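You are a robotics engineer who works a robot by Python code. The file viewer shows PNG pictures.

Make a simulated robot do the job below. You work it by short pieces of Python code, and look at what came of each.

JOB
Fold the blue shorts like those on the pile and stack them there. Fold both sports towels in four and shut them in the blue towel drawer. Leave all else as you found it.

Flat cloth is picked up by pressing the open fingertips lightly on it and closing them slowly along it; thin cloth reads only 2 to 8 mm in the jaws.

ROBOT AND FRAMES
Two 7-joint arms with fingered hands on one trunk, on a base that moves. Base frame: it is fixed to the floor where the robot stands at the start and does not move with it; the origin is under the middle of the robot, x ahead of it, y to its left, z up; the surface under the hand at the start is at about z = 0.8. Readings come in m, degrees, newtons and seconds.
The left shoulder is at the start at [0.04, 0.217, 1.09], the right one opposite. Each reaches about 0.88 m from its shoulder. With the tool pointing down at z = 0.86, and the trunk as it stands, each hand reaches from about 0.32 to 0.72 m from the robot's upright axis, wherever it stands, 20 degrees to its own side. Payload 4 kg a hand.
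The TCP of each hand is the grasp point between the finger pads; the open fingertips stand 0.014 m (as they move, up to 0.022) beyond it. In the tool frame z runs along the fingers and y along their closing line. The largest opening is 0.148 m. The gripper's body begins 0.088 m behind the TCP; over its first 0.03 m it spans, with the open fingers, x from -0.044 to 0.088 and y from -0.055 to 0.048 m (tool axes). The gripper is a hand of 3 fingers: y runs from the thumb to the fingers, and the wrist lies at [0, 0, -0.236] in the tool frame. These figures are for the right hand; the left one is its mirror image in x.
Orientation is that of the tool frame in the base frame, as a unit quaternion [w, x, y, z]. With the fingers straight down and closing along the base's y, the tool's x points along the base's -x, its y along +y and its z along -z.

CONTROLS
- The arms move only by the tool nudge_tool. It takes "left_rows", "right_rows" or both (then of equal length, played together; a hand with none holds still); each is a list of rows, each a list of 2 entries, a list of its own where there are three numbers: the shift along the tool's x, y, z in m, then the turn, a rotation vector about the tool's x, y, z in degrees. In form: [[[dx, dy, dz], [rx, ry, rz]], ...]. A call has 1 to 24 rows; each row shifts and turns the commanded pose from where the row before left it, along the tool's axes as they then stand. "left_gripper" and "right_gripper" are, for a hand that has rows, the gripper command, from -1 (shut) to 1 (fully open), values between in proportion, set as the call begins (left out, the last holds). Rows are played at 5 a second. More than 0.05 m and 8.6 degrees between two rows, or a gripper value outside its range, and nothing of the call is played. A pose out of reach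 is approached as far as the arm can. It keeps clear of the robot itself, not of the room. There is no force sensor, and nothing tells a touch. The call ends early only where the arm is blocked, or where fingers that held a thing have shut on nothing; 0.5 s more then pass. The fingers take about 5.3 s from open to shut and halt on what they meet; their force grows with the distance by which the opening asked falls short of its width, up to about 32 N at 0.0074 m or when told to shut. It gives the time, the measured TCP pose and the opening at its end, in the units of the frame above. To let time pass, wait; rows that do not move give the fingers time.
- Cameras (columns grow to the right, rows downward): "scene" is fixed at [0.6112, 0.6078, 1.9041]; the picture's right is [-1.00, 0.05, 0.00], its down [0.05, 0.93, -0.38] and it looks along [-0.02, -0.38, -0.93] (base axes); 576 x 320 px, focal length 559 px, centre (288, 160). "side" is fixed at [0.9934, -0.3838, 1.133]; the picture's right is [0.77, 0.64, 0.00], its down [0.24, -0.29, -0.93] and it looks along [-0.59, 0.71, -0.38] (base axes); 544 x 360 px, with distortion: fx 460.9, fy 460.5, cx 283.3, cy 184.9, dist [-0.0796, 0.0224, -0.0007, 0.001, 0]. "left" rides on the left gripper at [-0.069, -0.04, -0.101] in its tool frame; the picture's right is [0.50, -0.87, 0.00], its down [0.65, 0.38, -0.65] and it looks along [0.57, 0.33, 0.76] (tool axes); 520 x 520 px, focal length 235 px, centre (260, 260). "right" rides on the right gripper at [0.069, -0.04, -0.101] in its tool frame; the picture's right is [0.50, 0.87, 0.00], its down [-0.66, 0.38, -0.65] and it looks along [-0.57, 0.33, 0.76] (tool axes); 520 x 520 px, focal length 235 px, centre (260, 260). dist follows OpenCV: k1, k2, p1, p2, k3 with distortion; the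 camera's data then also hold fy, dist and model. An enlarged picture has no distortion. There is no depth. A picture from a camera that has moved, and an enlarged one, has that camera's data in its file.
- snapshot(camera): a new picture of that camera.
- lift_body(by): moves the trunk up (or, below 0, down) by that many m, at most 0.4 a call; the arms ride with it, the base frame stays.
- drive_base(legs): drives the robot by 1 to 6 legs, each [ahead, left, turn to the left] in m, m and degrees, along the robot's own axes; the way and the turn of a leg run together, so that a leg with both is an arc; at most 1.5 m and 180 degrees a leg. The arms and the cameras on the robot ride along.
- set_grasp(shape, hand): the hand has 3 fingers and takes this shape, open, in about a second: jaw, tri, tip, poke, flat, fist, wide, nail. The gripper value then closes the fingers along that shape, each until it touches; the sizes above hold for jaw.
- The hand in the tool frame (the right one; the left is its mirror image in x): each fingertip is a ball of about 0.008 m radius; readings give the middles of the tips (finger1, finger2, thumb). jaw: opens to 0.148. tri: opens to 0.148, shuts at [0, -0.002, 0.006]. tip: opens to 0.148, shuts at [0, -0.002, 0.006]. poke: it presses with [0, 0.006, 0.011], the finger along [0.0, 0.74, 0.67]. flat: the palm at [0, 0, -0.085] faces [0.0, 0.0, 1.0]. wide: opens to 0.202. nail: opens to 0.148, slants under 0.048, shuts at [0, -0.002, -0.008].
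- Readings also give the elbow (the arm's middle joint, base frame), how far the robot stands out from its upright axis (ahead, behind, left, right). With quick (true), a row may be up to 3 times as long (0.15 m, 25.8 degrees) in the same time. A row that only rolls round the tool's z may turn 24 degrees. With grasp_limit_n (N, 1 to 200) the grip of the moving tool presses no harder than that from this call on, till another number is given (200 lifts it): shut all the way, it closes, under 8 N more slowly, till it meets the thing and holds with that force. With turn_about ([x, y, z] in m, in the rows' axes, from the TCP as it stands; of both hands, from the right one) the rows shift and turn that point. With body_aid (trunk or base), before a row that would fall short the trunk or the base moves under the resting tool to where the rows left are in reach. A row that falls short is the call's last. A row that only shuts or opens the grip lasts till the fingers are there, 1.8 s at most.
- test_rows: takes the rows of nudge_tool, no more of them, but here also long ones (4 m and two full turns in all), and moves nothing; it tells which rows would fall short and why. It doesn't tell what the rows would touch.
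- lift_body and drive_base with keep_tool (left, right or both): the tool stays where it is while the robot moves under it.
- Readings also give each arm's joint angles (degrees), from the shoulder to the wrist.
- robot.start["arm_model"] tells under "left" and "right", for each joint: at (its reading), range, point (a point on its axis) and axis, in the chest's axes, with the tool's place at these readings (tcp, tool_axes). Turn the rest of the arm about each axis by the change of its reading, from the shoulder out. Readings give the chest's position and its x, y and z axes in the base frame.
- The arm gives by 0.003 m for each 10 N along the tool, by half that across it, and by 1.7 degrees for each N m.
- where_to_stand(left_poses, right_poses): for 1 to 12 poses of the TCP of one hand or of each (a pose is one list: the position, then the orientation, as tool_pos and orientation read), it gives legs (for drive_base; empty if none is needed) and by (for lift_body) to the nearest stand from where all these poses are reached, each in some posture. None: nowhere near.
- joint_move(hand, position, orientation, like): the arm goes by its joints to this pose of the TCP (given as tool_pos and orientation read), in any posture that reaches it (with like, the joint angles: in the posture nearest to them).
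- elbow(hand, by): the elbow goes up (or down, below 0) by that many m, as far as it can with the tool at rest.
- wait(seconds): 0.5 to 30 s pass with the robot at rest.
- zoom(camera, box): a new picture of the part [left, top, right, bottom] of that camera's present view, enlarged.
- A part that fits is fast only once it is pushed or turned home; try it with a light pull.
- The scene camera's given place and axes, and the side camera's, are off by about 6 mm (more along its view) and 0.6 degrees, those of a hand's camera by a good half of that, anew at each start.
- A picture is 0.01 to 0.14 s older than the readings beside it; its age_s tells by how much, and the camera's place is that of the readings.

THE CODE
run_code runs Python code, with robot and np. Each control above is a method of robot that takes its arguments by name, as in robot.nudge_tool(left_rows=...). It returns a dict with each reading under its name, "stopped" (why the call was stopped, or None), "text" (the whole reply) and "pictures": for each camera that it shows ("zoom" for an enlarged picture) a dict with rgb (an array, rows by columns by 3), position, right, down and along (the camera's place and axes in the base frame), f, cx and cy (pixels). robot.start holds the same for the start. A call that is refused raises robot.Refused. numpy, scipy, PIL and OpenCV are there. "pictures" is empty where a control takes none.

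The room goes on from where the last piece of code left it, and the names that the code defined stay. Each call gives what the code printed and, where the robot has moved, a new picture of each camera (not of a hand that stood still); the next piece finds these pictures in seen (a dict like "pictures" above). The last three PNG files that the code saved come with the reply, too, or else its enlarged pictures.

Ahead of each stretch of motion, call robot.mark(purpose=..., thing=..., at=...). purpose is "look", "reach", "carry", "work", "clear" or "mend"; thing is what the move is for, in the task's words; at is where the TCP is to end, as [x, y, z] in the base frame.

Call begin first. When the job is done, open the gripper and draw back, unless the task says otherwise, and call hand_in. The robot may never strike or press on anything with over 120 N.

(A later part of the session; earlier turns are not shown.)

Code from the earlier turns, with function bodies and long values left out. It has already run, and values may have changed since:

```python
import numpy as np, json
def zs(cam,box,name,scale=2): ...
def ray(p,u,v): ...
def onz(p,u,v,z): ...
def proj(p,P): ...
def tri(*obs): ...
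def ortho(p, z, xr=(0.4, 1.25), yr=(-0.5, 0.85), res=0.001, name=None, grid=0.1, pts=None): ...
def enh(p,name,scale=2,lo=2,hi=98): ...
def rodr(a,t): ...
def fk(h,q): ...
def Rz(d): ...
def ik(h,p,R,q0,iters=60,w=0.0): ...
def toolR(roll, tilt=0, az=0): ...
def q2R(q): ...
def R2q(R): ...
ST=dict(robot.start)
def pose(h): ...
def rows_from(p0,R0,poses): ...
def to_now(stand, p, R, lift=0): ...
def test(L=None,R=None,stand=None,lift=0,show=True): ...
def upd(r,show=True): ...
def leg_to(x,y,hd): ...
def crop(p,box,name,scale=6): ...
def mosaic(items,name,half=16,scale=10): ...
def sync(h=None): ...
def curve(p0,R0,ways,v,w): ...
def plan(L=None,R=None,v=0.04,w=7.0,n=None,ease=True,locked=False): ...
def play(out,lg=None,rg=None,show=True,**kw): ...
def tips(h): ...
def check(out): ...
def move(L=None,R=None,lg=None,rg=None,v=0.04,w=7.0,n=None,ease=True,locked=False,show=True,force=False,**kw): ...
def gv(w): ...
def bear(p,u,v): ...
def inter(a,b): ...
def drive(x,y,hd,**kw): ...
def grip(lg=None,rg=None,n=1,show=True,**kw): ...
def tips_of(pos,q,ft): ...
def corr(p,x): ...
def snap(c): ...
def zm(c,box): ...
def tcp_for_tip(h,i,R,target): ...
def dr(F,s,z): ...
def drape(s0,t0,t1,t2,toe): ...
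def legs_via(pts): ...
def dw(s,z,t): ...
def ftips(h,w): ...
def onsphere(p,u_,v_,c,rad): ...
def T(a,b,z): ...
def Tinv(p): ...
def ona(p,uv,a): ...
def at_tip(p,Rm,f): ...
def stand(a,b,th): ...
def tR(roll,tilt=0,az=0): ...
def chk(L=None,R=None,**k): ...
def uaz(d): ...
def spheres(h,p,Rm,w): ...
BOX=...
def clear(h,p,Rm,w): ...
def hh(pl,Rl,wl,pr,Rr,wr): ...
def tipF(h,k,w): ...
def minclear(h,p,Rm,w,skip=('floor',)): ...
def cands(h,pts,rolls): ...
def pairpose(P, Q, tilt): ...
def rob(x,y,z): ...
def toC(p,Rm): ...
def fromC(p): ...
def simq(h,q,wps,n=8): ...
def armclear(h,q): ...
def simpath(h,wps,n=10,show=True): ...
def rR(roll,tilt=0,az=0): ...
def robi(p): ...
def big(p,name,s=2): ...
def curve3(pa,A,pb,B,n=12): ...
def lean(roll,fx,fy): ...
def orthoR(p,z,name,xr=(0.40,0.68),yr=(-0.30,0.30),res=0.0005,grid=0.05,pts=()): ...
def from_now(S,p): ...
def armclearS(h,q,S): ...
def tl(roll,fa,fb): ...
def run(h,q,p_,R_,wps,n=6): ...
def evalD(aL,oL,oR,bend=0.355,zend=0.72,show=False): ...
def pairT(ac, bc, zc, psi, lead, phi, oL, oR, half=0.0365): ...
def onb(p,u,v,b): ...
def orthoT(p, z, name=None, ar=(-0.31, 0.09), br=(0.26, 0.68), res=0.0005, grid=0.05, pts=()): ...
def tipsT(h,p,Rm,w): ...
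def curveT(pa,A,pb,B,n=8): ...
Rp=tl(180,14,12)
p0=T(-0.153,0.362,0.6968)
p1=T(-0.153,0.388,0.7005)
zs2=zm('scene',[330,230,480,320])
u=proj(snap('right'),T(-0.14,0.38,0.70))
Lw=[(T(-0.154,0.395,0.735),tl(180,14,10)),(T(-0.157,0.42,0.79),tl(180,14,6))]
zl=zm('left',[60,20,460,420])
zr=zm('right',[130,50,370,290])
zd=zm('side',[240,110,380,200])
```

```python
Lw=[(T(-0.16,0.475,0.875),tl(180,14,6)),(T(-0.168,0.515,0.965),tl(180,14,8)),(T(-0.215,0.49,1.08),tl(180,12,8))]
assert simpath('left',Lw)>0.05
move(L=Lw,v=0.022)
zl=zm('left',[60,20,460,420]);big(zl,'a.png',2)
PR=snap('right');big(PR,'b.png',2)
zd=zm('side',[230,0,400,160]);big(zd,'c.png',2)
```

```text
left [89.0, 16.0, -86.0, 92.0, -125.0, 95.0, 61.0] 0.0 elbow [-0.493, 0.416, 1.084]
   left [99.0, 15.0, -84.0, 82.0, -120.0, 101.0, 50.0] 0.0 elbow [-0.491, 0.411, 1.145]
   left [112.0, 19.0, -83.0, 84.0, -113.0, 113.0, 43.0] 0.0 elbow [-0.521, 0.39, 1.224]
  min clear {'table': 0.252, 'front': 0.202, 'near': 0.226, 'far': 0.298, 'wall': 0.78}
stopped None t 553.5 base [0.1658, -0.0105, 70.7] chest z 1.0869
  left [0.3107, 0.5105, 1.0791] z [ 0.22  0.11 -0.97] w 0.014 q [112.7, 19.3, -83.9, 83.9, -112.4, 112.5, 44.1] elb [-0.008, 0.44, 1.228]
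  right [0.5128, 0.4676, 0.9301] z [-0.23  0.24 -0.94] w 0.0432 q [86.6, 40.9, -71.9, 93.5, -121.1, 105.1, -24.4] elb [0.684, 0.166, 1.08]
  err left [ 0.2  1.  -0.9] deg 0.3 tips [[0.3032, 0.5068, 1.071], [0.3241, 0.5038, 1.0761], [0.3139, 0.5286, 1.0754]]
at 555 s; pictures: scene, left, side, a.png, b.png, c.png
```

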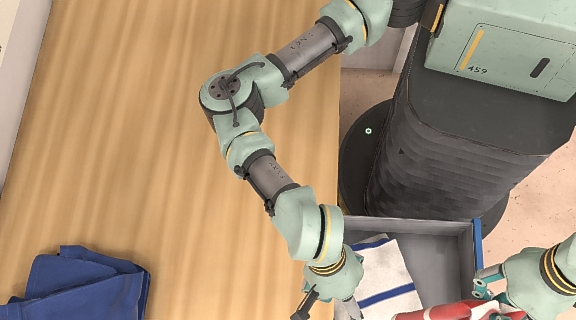

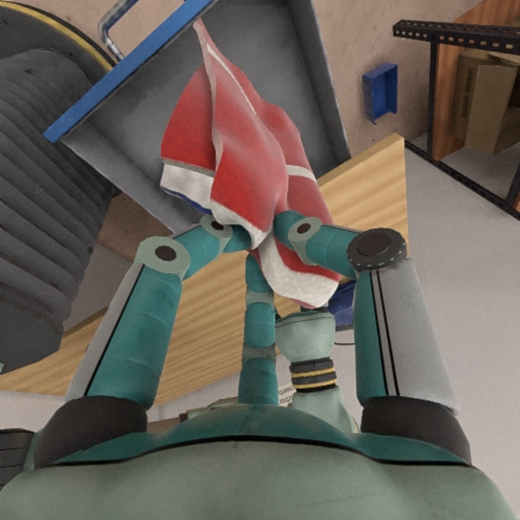

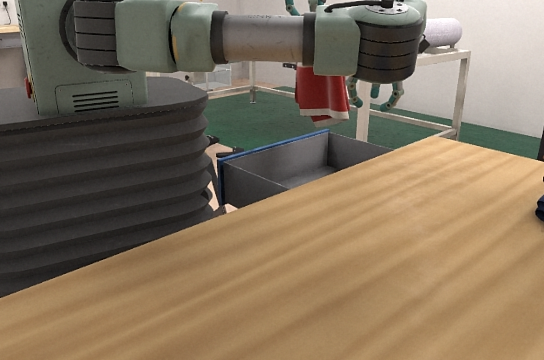

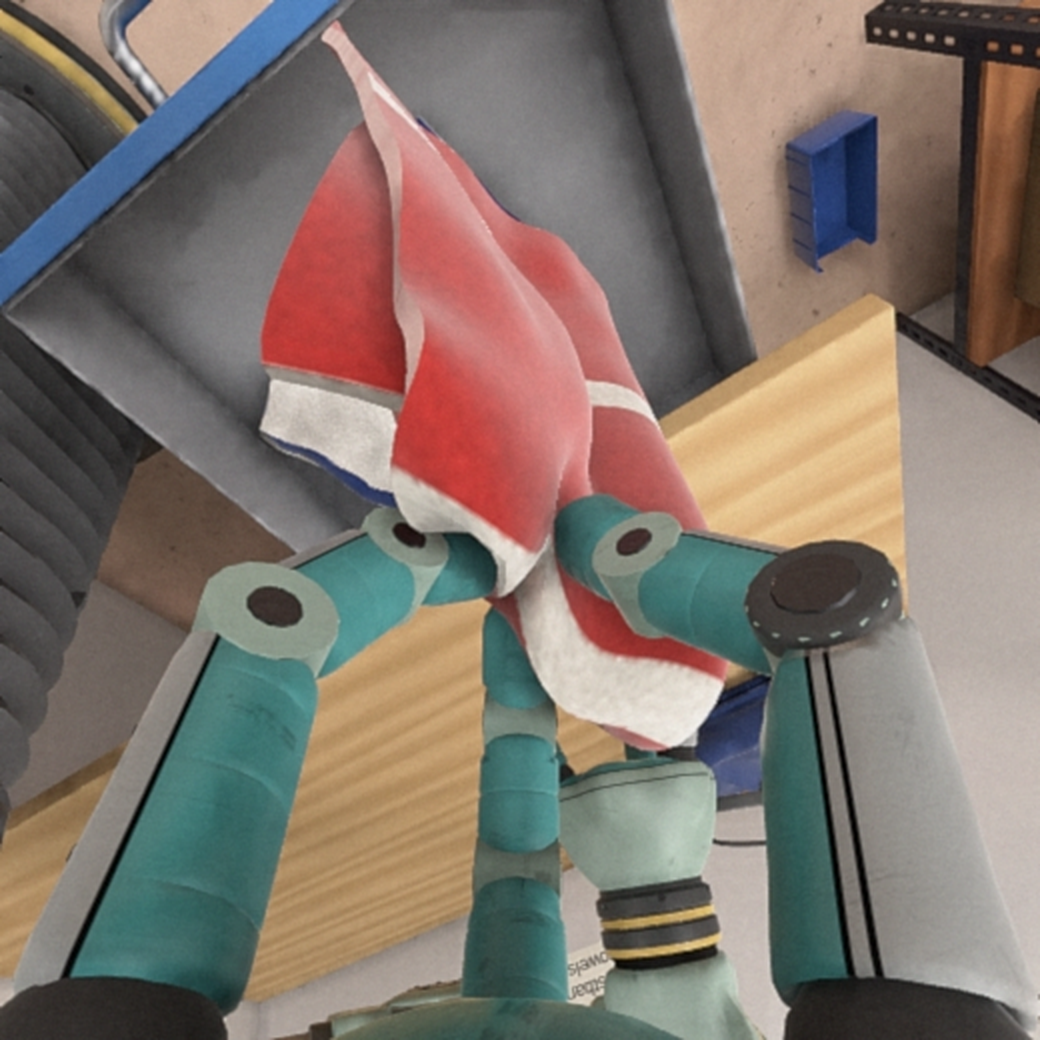

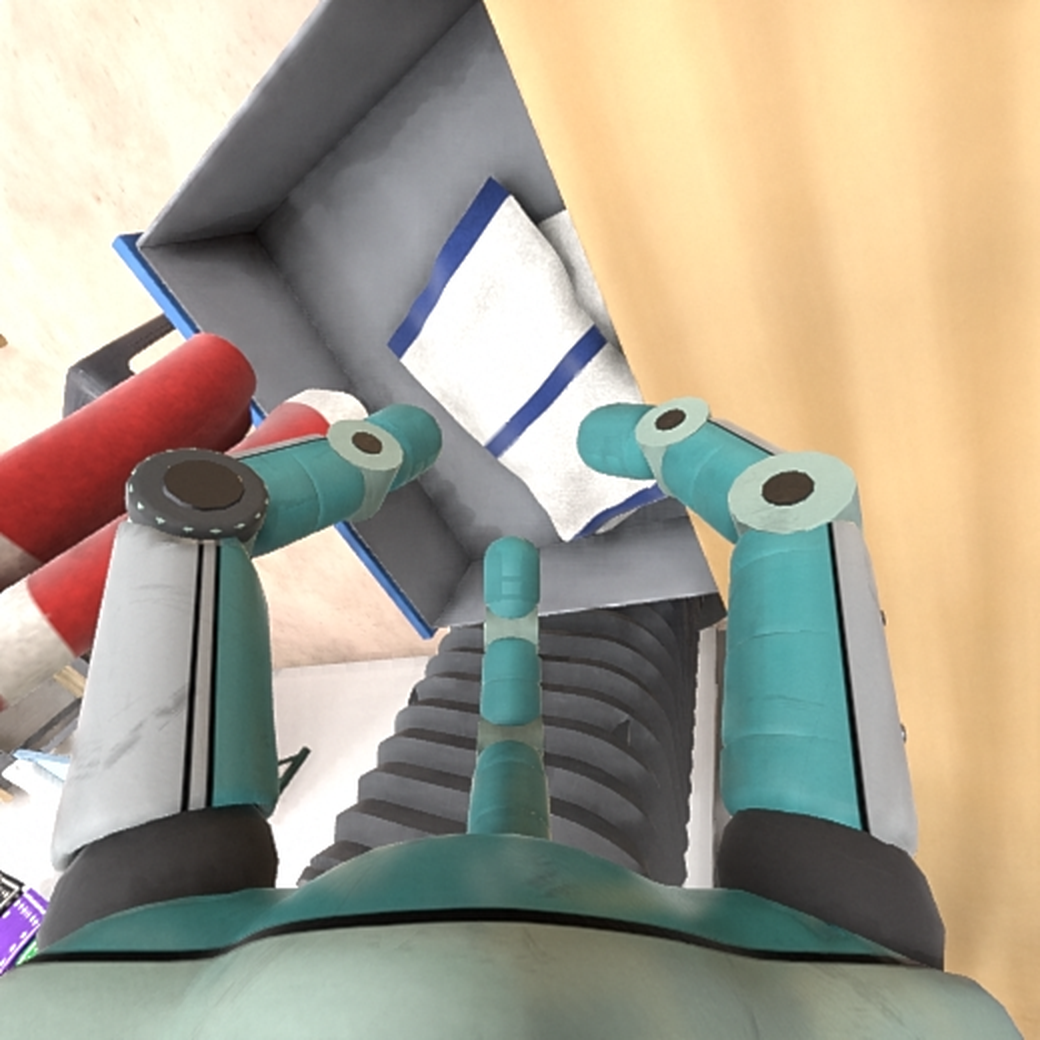

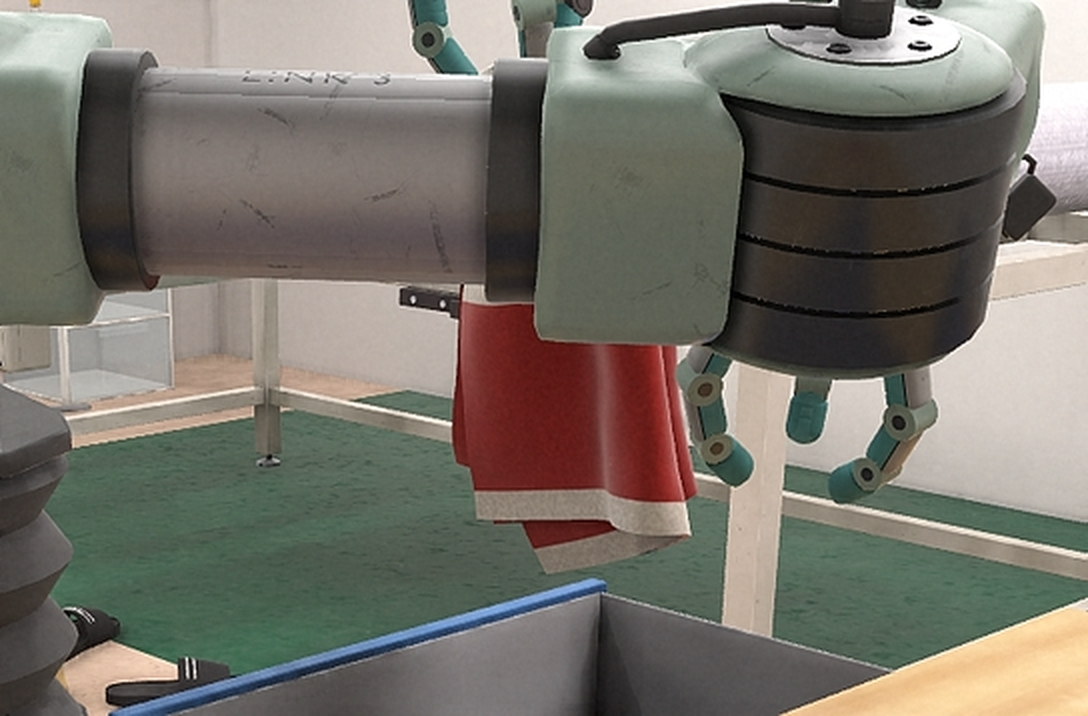

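```python
print(Tinv(pose('left')[0]), Tinv(pose('right')[0]))
```

```text
[-0.21491056  0.49100977  1.0791    ] [-0.00947132  0.46911139  0.9301    ]
at 555 s; pictures: none, as the robot has not moved
```

```python
ps=snap('scene');pd=snap('side');pl=snap('left');pr=snap('right')
big(ps,'s.png',2);big(pl,'l.png',2);big(pr,'r.png',2)
```

```text
at 556 s; pictures: s.png, l.png, r.png
```

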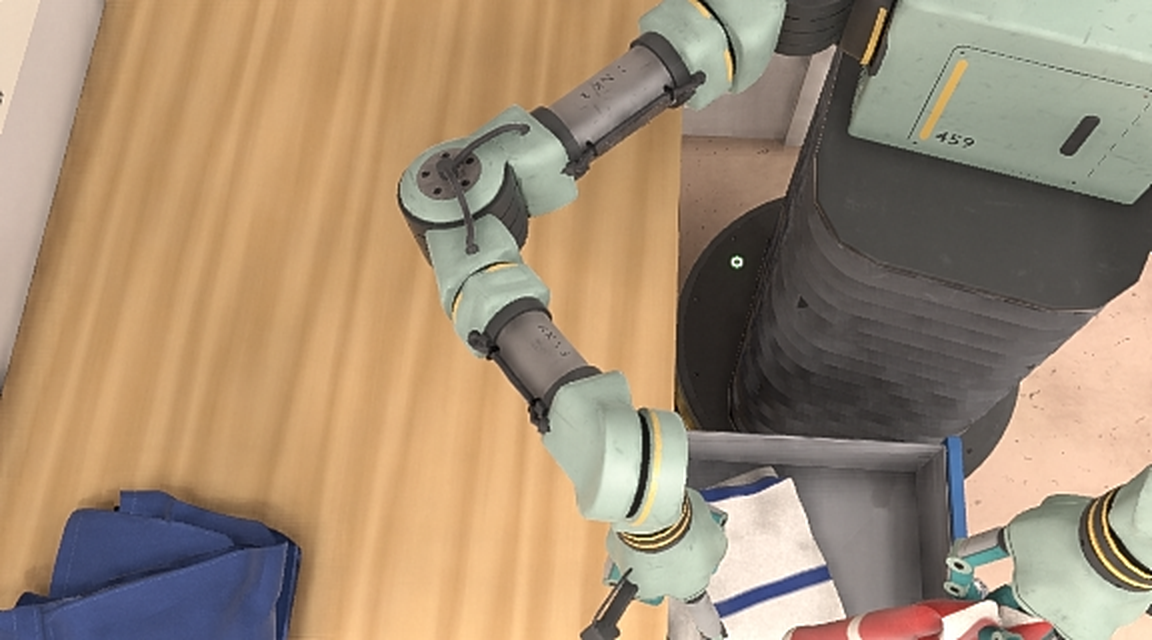

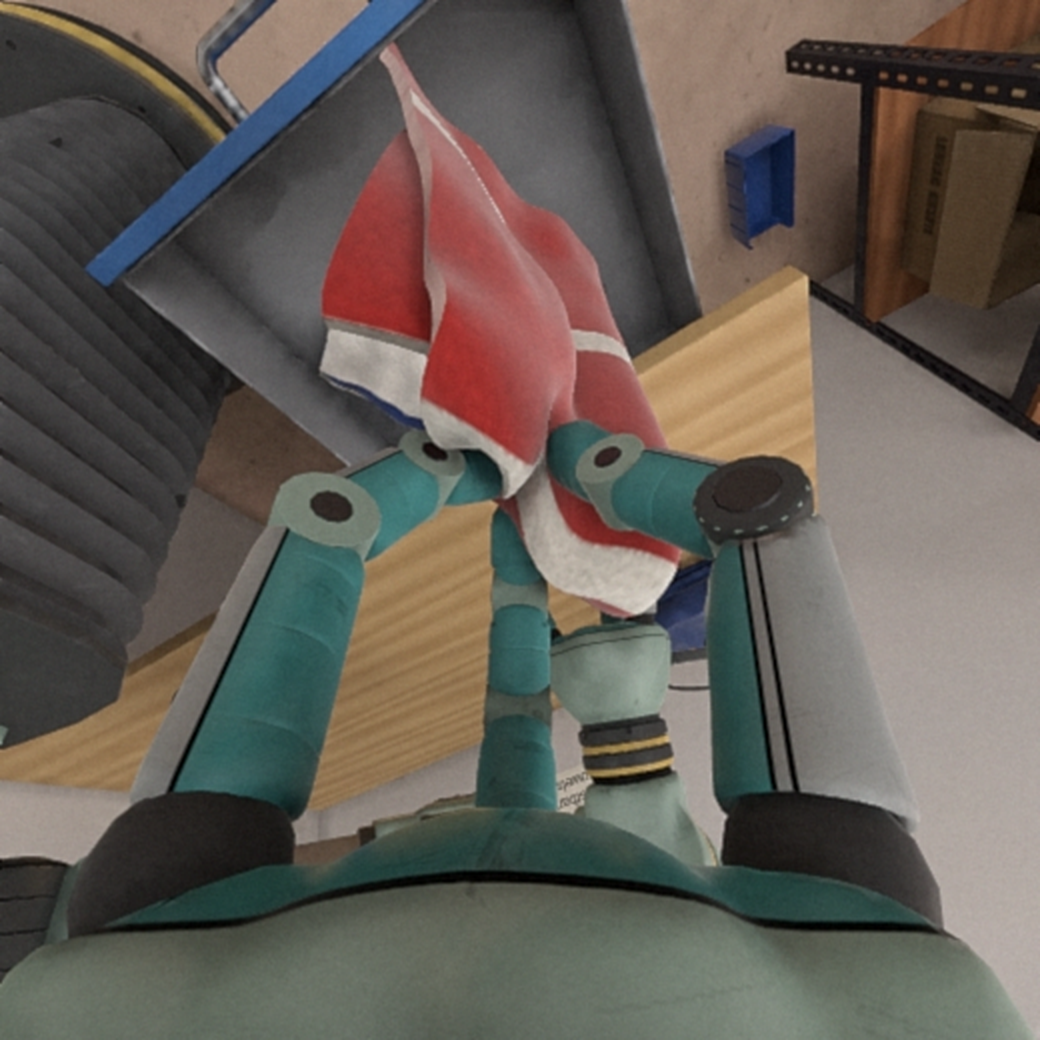

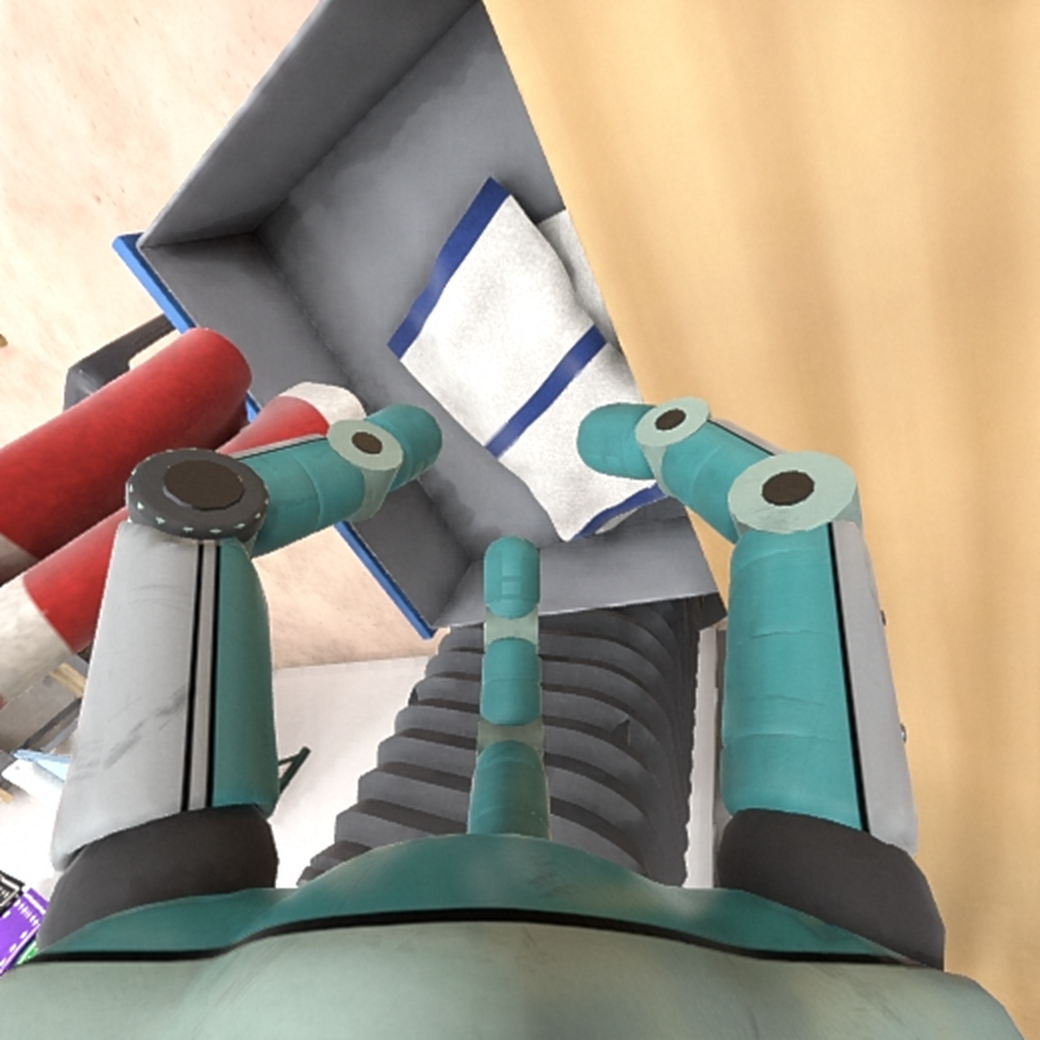

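```python
z1=zm('right',[170,60,380,290]);big(z1,'z1.png',1)
orthoT(z1,0.675,'o1.png')
z2=zm('scene',[330,200,510,320]);big(z2,'z2.png',1)
print(z1['rgb'].shape,z2['rgb'].shape)
print(ST['left_joint angles'],ST['right_joint angles'])
print(BOX)
```

```text
(520, 520, 3) (320, 576, 3)
[112.7, 19.3, -83.9, 83.9, -112.4, 112.5, 44.1] [86.6, 40.9, -71.9, 93.5, -121.1, 105.1, -24.4]
{'table': ([0, -0.55, 0.774], [0.7, 0.72, 0.8]), 'front': ([-0.303, 0.27, 0.65], [-0.282, 0.66, 0.773]), 'near': ([-0.29, 0.276, 0.655], [0.07, 0.281, 0.767]), 'far': ([-0.29, 0.648, 0.655], [0.07, 0.653, 0.767]), 'floor': ([-0.29, 0.276, 0.655], [0.07, 0.653, 0.664])}
at 556 s; pictures: z1.png, o1.png, z2.png
```

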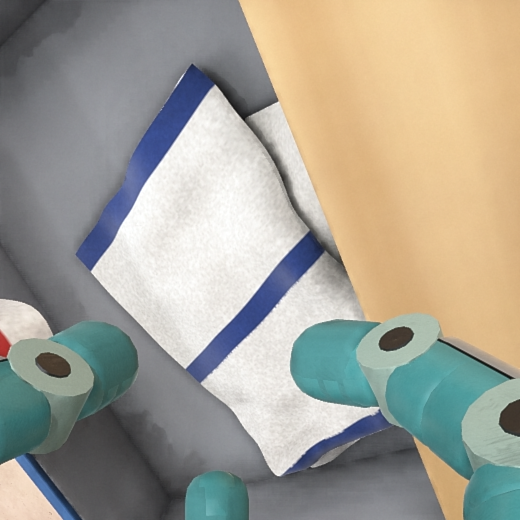

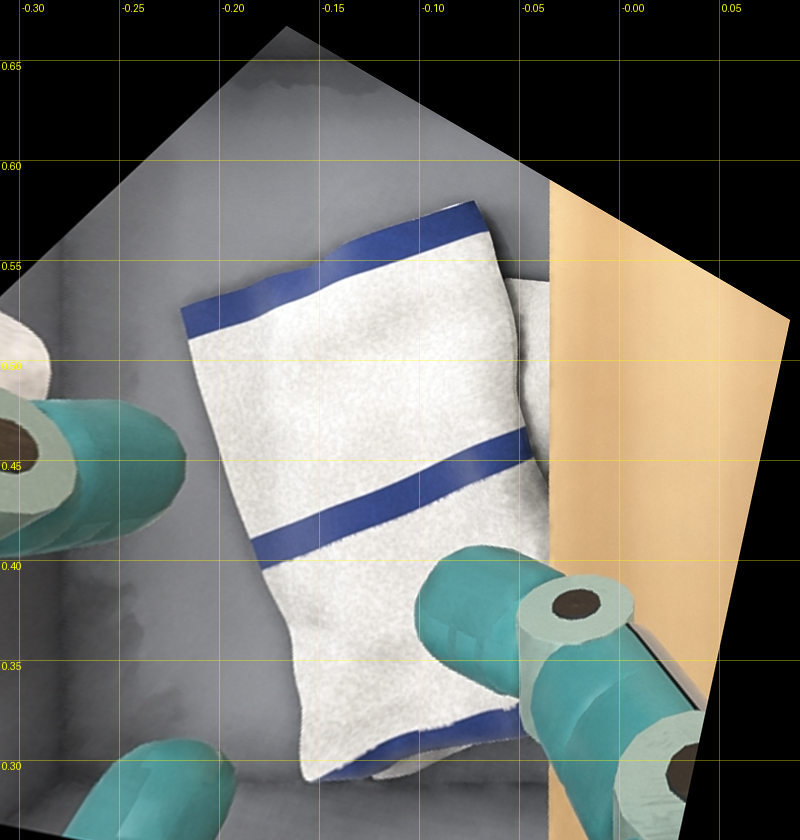

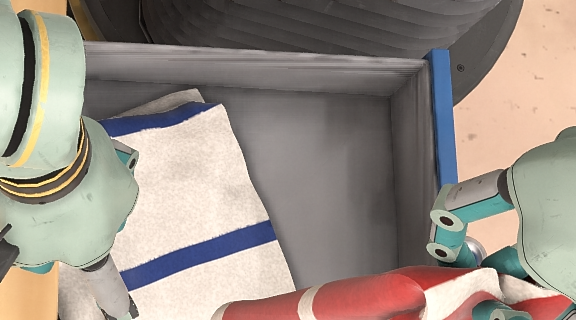

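```python
big(pd,'d.png',2)
uv=proj(pd,T(-0.215,0.49,0.95));print(uv)
z3=zm('side',[max(0,int(uv[0])-75),int(uv[1])-60,int(uv[0])+105,int(uv[1])+60]);big(z3,'z3.png',2)
z4=zm('right',[0,140,220,360]);big(z4,'z4.png',2)
```

```text
[308.59082394  76.60385346]
at 556 s; pictures: d.png, z3.png, z4.png
```

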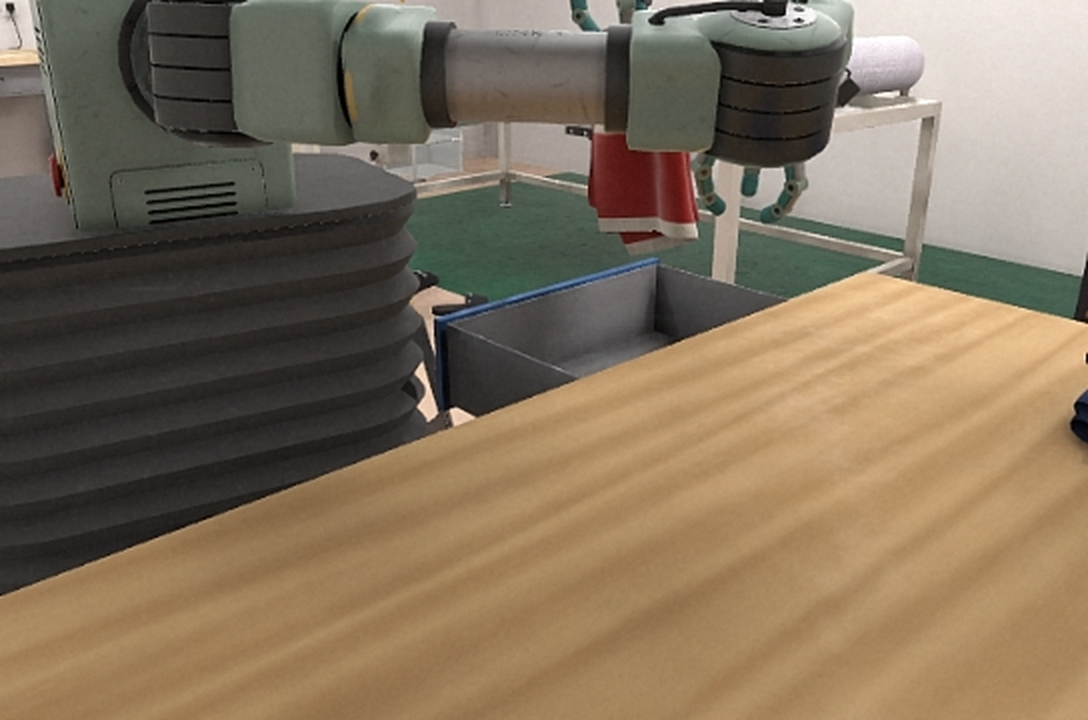

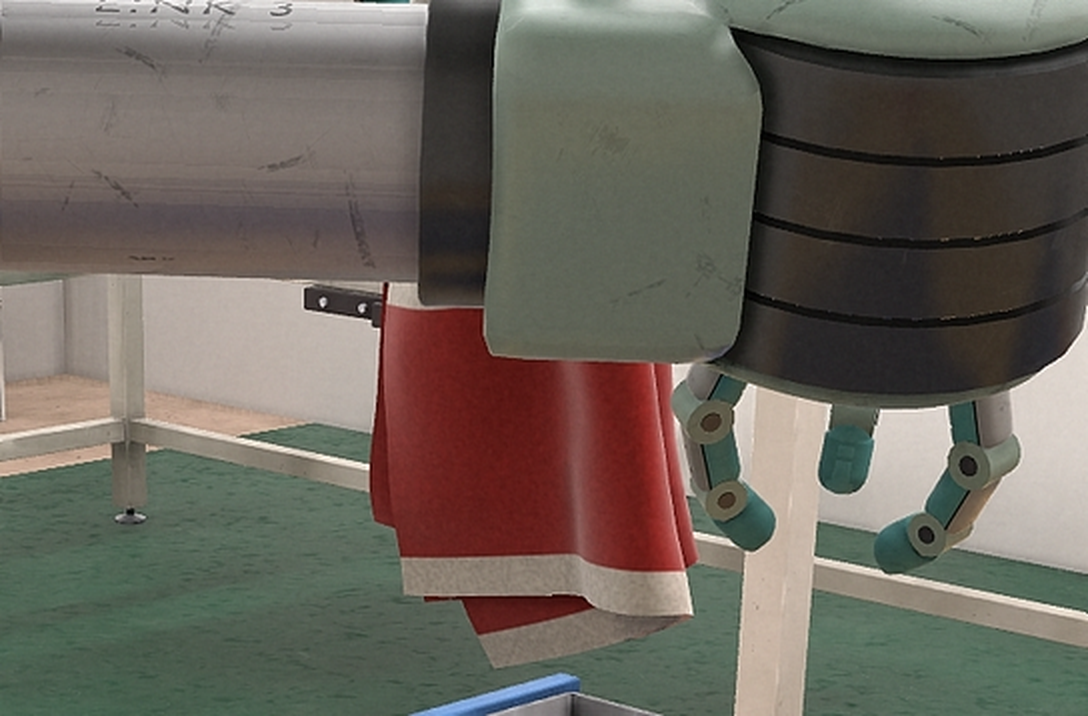

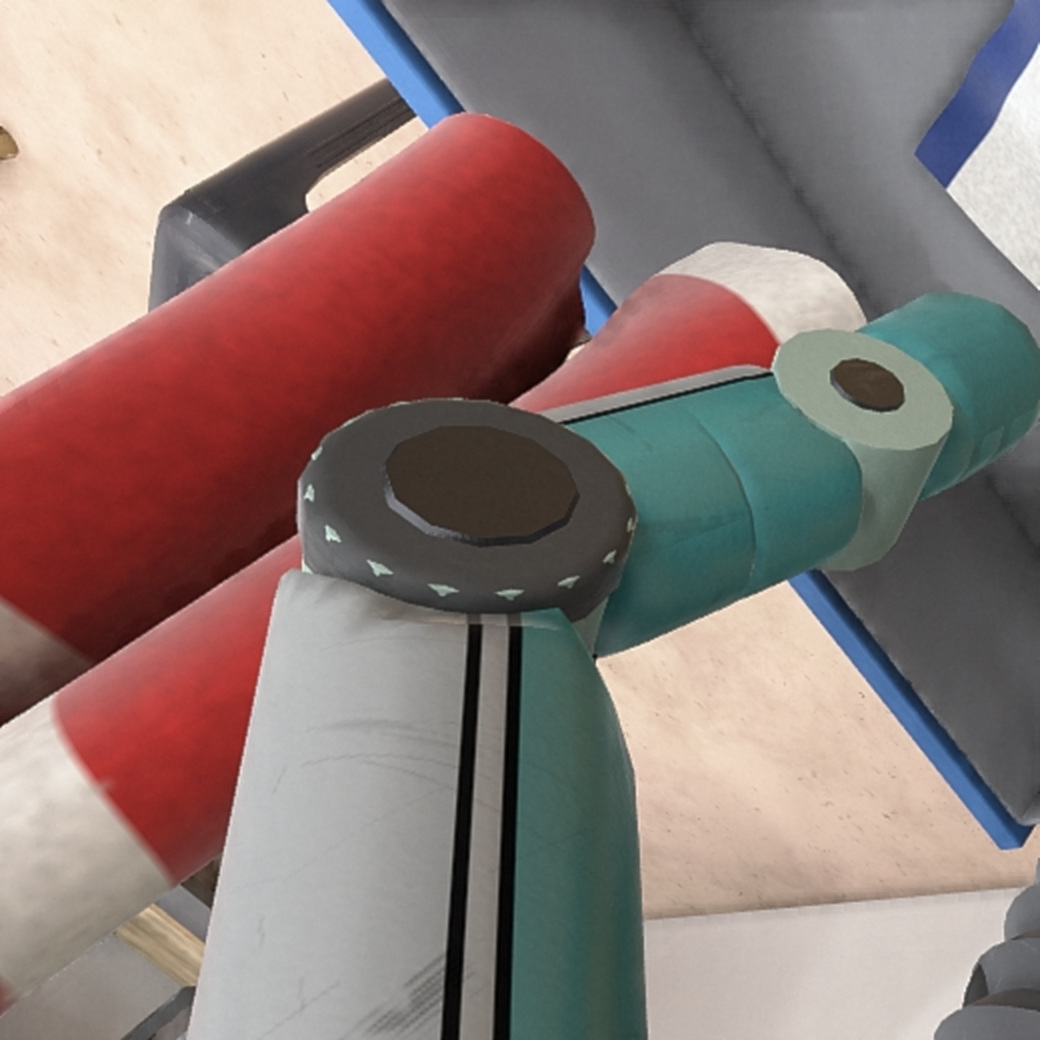

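```python
for nm,(a,b) in {'nose top corner':((221,104),(277,475)),'stripe open A':((270,221),(200,384)),'stripe open B':((277,238),(187,371)),'nose low':((190,90),(315,467))}.items():
    X,e=tri((z2,*a),(z1,*b));print(nm,Tinv(X).round(3),np.round(e,4))
for uv in [(105,121),(105,136),(160,114),(160,127),(200,90),(150,101),(112,113)]:
    print(uv,[Tinv(onz(z2,*uv,z)).round(3).tolist() for z in (0.67,0.70)])
WL=[(T(-0.33,0.49,1.08),tl(180,12,8))]
WR=[(T(-0.08,0.43,0.87),tl(200,0,3)),(T(-0.10,0.41,0.79),tl(197,0,0)),(T(-0.10,0.41,0.72),tl(197,0,0)),(T(-0.10,0.41,0.69),tl(197,0,0)),(T(-0.135,0.45,0.69),tl(180,0,0)),(T(-0.127,0.375,0.685),tl(180,0,0))]
simpath('left',WL);simpath('right',WR)
for p_,R_ in WR: print(minclear('right',p_,R_,0.071),hh(*WL[0],0.014,p_,R_,0.071))
```

```text
nose top corner [-0.136  0.308  0.706] [0.0035 0.0035]
stripe open A [-0.178  0.393  0.677] [0.0015 0.0015]
stripe open B [-0.184  0.407  0.676] [0.0019 0.0019]
nose low [-0.116  0.29   0.679] [0.0039 0.0039]
(105, 121) [[-0.043, 0.316, 0.67], [-0.041, 0.323, 0.7]]
(105, 136) [[-0.044, 0.328, 0.67], [-0.041, 0.336, 0.7]]
(160, 114) [[-0.089, 0.307, 0.67], [-0.085, 0.315, 0.7]]
(160, 127) [[-0.089, 0.318, 0.67], [-0.086, 0.326, 0.7]]
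(200, 90) [[-0.123, 0.284, 0.67], [-0.118, 0.293, 0.7]]
(150, 101) [[-0.081, 0.296, 0.67], [-0.077, 0.304, 0.7]]
(112, 113) [[-0.049, 0.309, 0.67], [-0.046, 0.316, 0.7]]
   left [114.0, 36.0, -84.0, 96.0, -111.0, 114.0, 38.0] 0.0002 elbow [-0.628, 0.371, 1.217]
  min clear {'table': 0.518, 'front': 0.417, 'near': 0.429, 'far': 0.512, 'wall': 0.767}
   right [88.0, 28.0, -83.0, 99.0, -133.0, 116.0, -2.0] 0.0 elbow [0.136, 0.242, 1.076]
   right [78.0, 27.0, -85.0, 100.0, -137.0, 112.0, 6.0] 0.0001 elbow [0.124, 0.243, 1.021]
   right [71.0, 26.0, -86.0, 96.0, -141.0, 106.0, 7.0] 0.0001 elbow [0.117, 0.235, 0.977]
   right [68.0, 25.0, -87.0, 94.0, -142.0, 103.0, 7.0] 0.0 elbow [0.112, 0.231, 0.959]
   right [67.0, 17.0, -84.0, 82.0, -145.0, 105.0, 18.0] 0.0002 elbow [0.065, 0.256, 0.952]
   right [64.0, 25.0, -85.0, 101.0, -149.0, 108.0, 28.0] 0.0003 elbow [0.107, 0.224, 0.938]
  min clear {'table': 0.07, 'front': 0.152, 'near': 0.107, 'far': 0.194, 'wall': 0.616}
0.065 (0.152, 'kn', 'wrist')
0.034 (0.154, 'kn', 'wrist')
0.028 (0.187, 'dip', 'wrist')
0.019 (0.204, 'dip', 'wrist')
0.038 (0.17, 'tip', 'wrist')
0.03 (0.199, 'dip', 'wrist')
at 556 s; pictures: none, as the robot has not moved
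```

```python
robot.mark(purpose='mend',thing='white sports towel',at=T(-0.10,0.41,0.725).tolist())
out=plan(L=WL,R=[WR[0],WR[1],(T(-0.10,0.41,0.725),tl(197,0,0))],v=0.025,w=5)
N=len(out['right']);print(N)
oL=plan(L=WL,n=8)['left'];out['left']=oL+[oL[-1]]*(N-len(oL))
print(min(hh(*a,0.014,*b,0.071) for a,b in zip(out['left'],out['right'])),min(minclear('right',*b,0.071) for b in out['right']))
assert check(out)
r=play(out,rg=gv(0.071))
pr=snap('right');big(pr,'r.png',2);orthoT(pr,0.68,'o1.png');ps=snap('scene');big(ps,'s.png',2)
```

```text
12
(0.112, 'kn', 'wrist') 0.029
stopped None t 559.9 base [0.1658, -0.0105, 70.7] chest z 1.0874
  left [0.1958, 0.5221, 1.0796] z [ 0.22  0.11 -0.97] w 0.014 q [114.3, 36.2, -84.6, 96.2, -110.5, 114.4, 38.9] elb [-0.115, 0.432, 1.219]
  right [0.4166, 0.418, 0.7256] z [ 0.  0. -1.] w 0.0706 q [71.6, 26.5, -86.1, 98.2, -141.2, 106.5, 7.3] elb [0.617, 0.22, 0.983]
  err left [-0.3  0.8 -0.4] deg 0.3 tips [[0.1883, 0.5184, 1.0715], [0.2092, 0.5154, 1.0766], [0.199, 0.5402, 1.0759]]
  err right [-0.1 -0.1  0.6] deg 0.3 tips [[0.4577, 0.4038, 0.72], [0.3847, 0.3896, 0.72], [0.4075, 0.4606, 0.7198]]
at 561 s; pictures: scene, right, left, side, r.png, o1.png, s.png
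```

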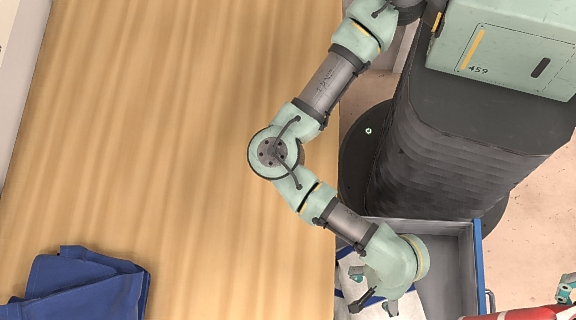

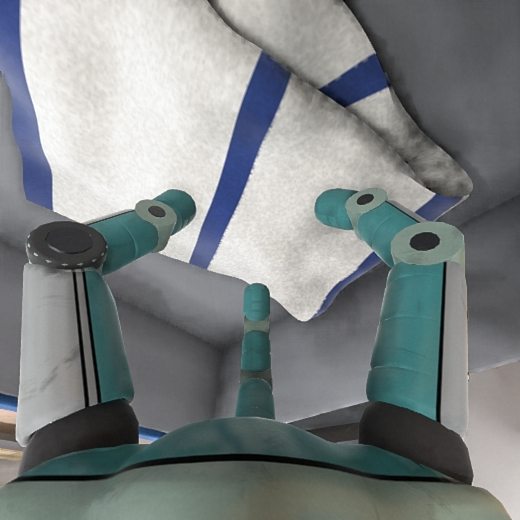

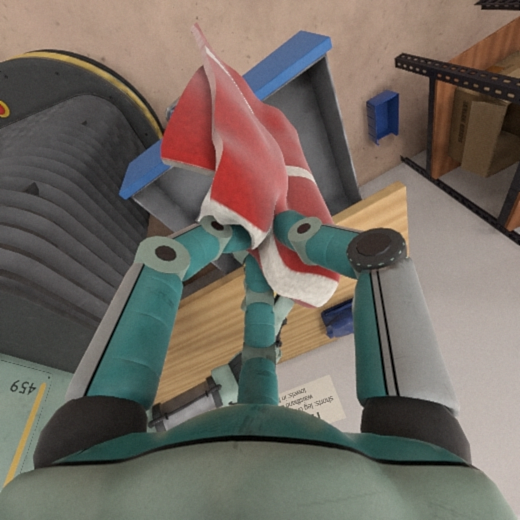

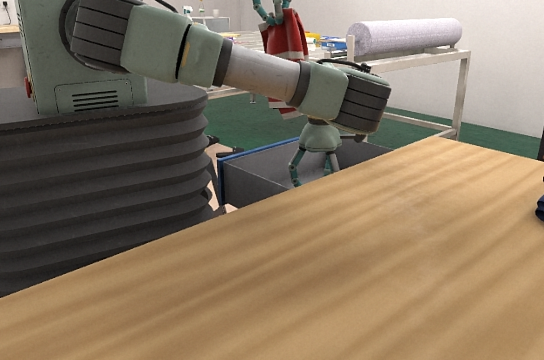

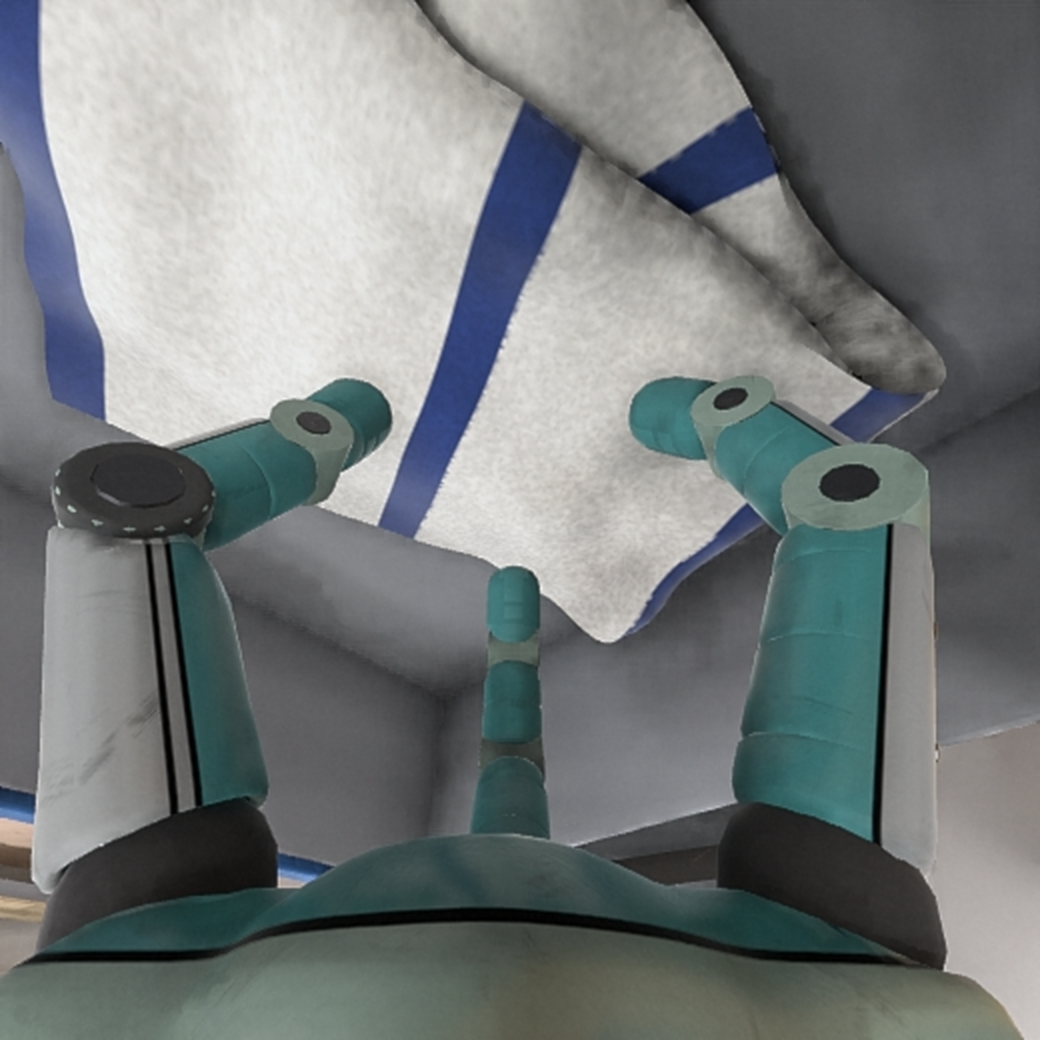

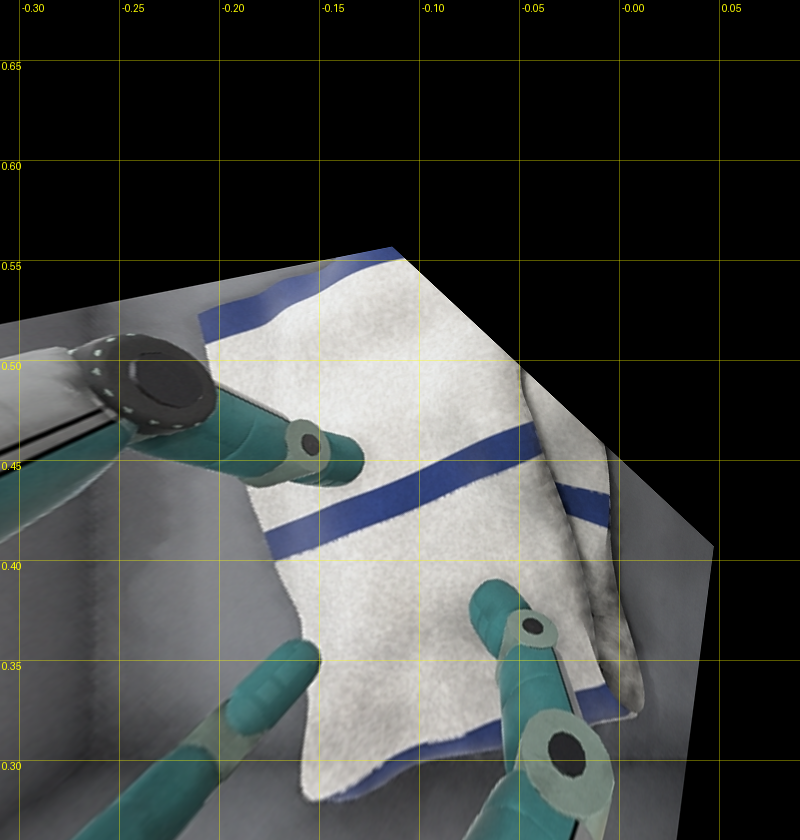

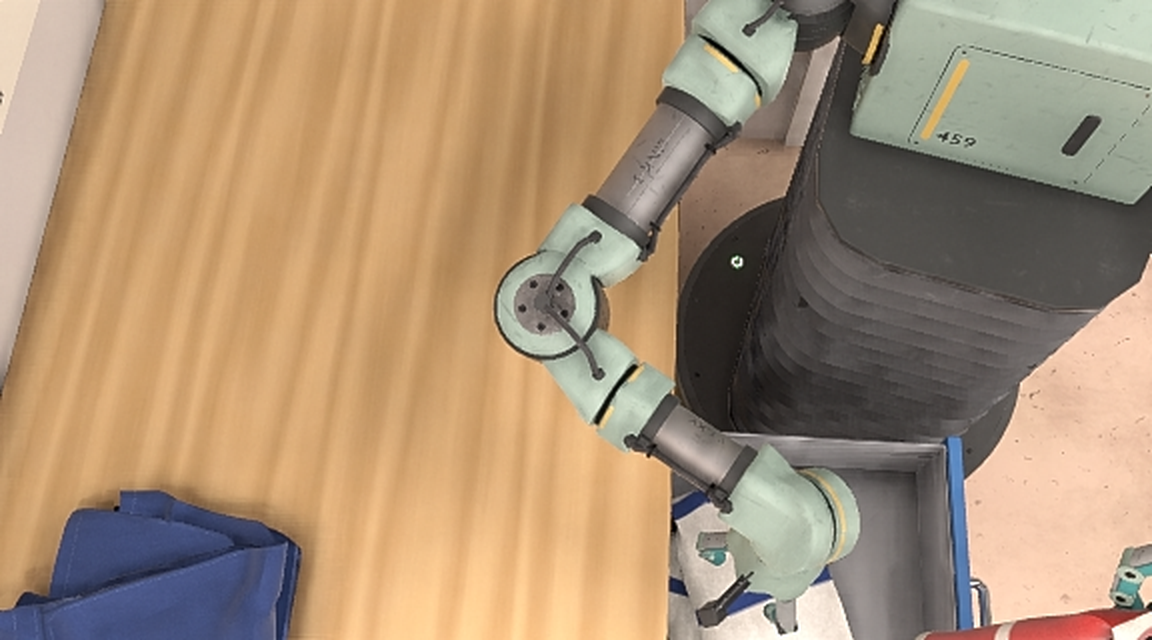

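```python
robot.mark(purpose='mend',thing='white sports towel',at=T(-0.135,0.447,0.69).tolist())
r=move(R=[(T(-0.10,0.41,0.690),tl(197,0,0))],v=0.012)
```

```text
stopped None t 562.0 base [0.1658, -0.0105, 70.7] chest z 1.0875
  left [0.1955, 0.5219, 1.0798] z [ 0.22  0.11 -0.97] w 0.014 q [114.3, 36.2, -84.6, 96.2, -110.5, 114.4, 38.9] elb [-0.115, 0.432, 1.219]
  right [0.4166, 0.4186, 0.6918] z [ 0.  0. -1.] w 0.0709 q [68.2, 25.7, -86.9, 95.2, -142.7, 102.9, 7.4] elb [0.611, 0.217, 0.963]
  err right [-0.1  0.5  1.8] deg 0.4 tips [[0.4577, 0.4044, 0.6863], [0.3848, 0.3902, 0.6862], [0.4075, 0.4612, 0.686]]
at 562 s; pictures: scene, right, side
```

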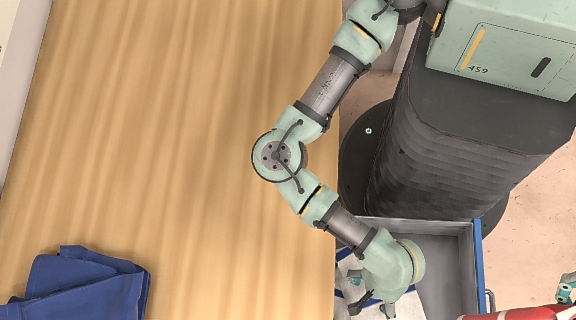

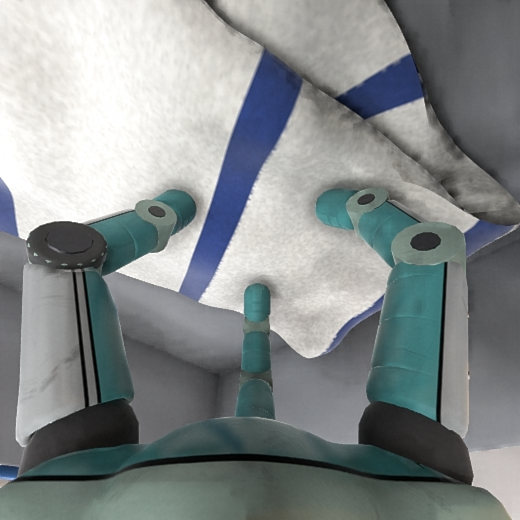

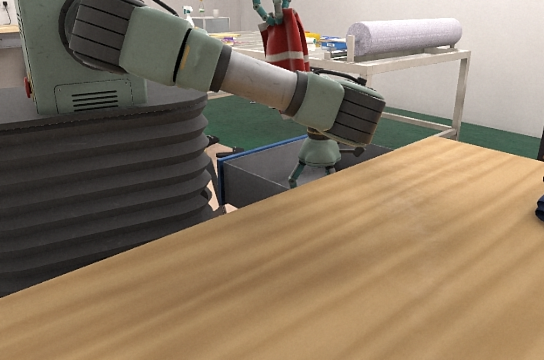

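```python
r=move(R=[(T(-0.135,0.447,0.690),tl(182,0,0))],v=0.012,w=3)
pr=snap('right');big(pr,'r.png',2);orthoT(pr,0.68,'o1.png');z2=zm('scene',[330,200,510,320]);big(z2,'z2.png',2)
```

```text
stopped None t 564.0 base [0.1658, -0.0105, 70.7] chest z 1.0875
  left [0.1955, 0.522, 1.0797] z [ 0.22  0.11 -0.97] w 0.014 q [114.3, 36.2, -84.6, 96.1, -110.5, 114.4, 38.9] elb [-0.115, 0.432, 1.219]
  right [0.386, 0.4583, 0.6917] z [ 0. -0. -1.] w 0.072 q [67.9, 17.7, -84.3, 84.6, -144.2, 104.9, 18.1] elb [0.569, 0.246, 0.957]
  err right [ 0.3 -0.2  1.7] deg 0.1 tips [[0.4219, 0.4338, 0.6862], [0.346, 0.4386, 0.6869], [0.3888, 0.5022, 0.6869]]
at 564 s; pictures: scene, right, side, r.png, o1.png, z2.png
```

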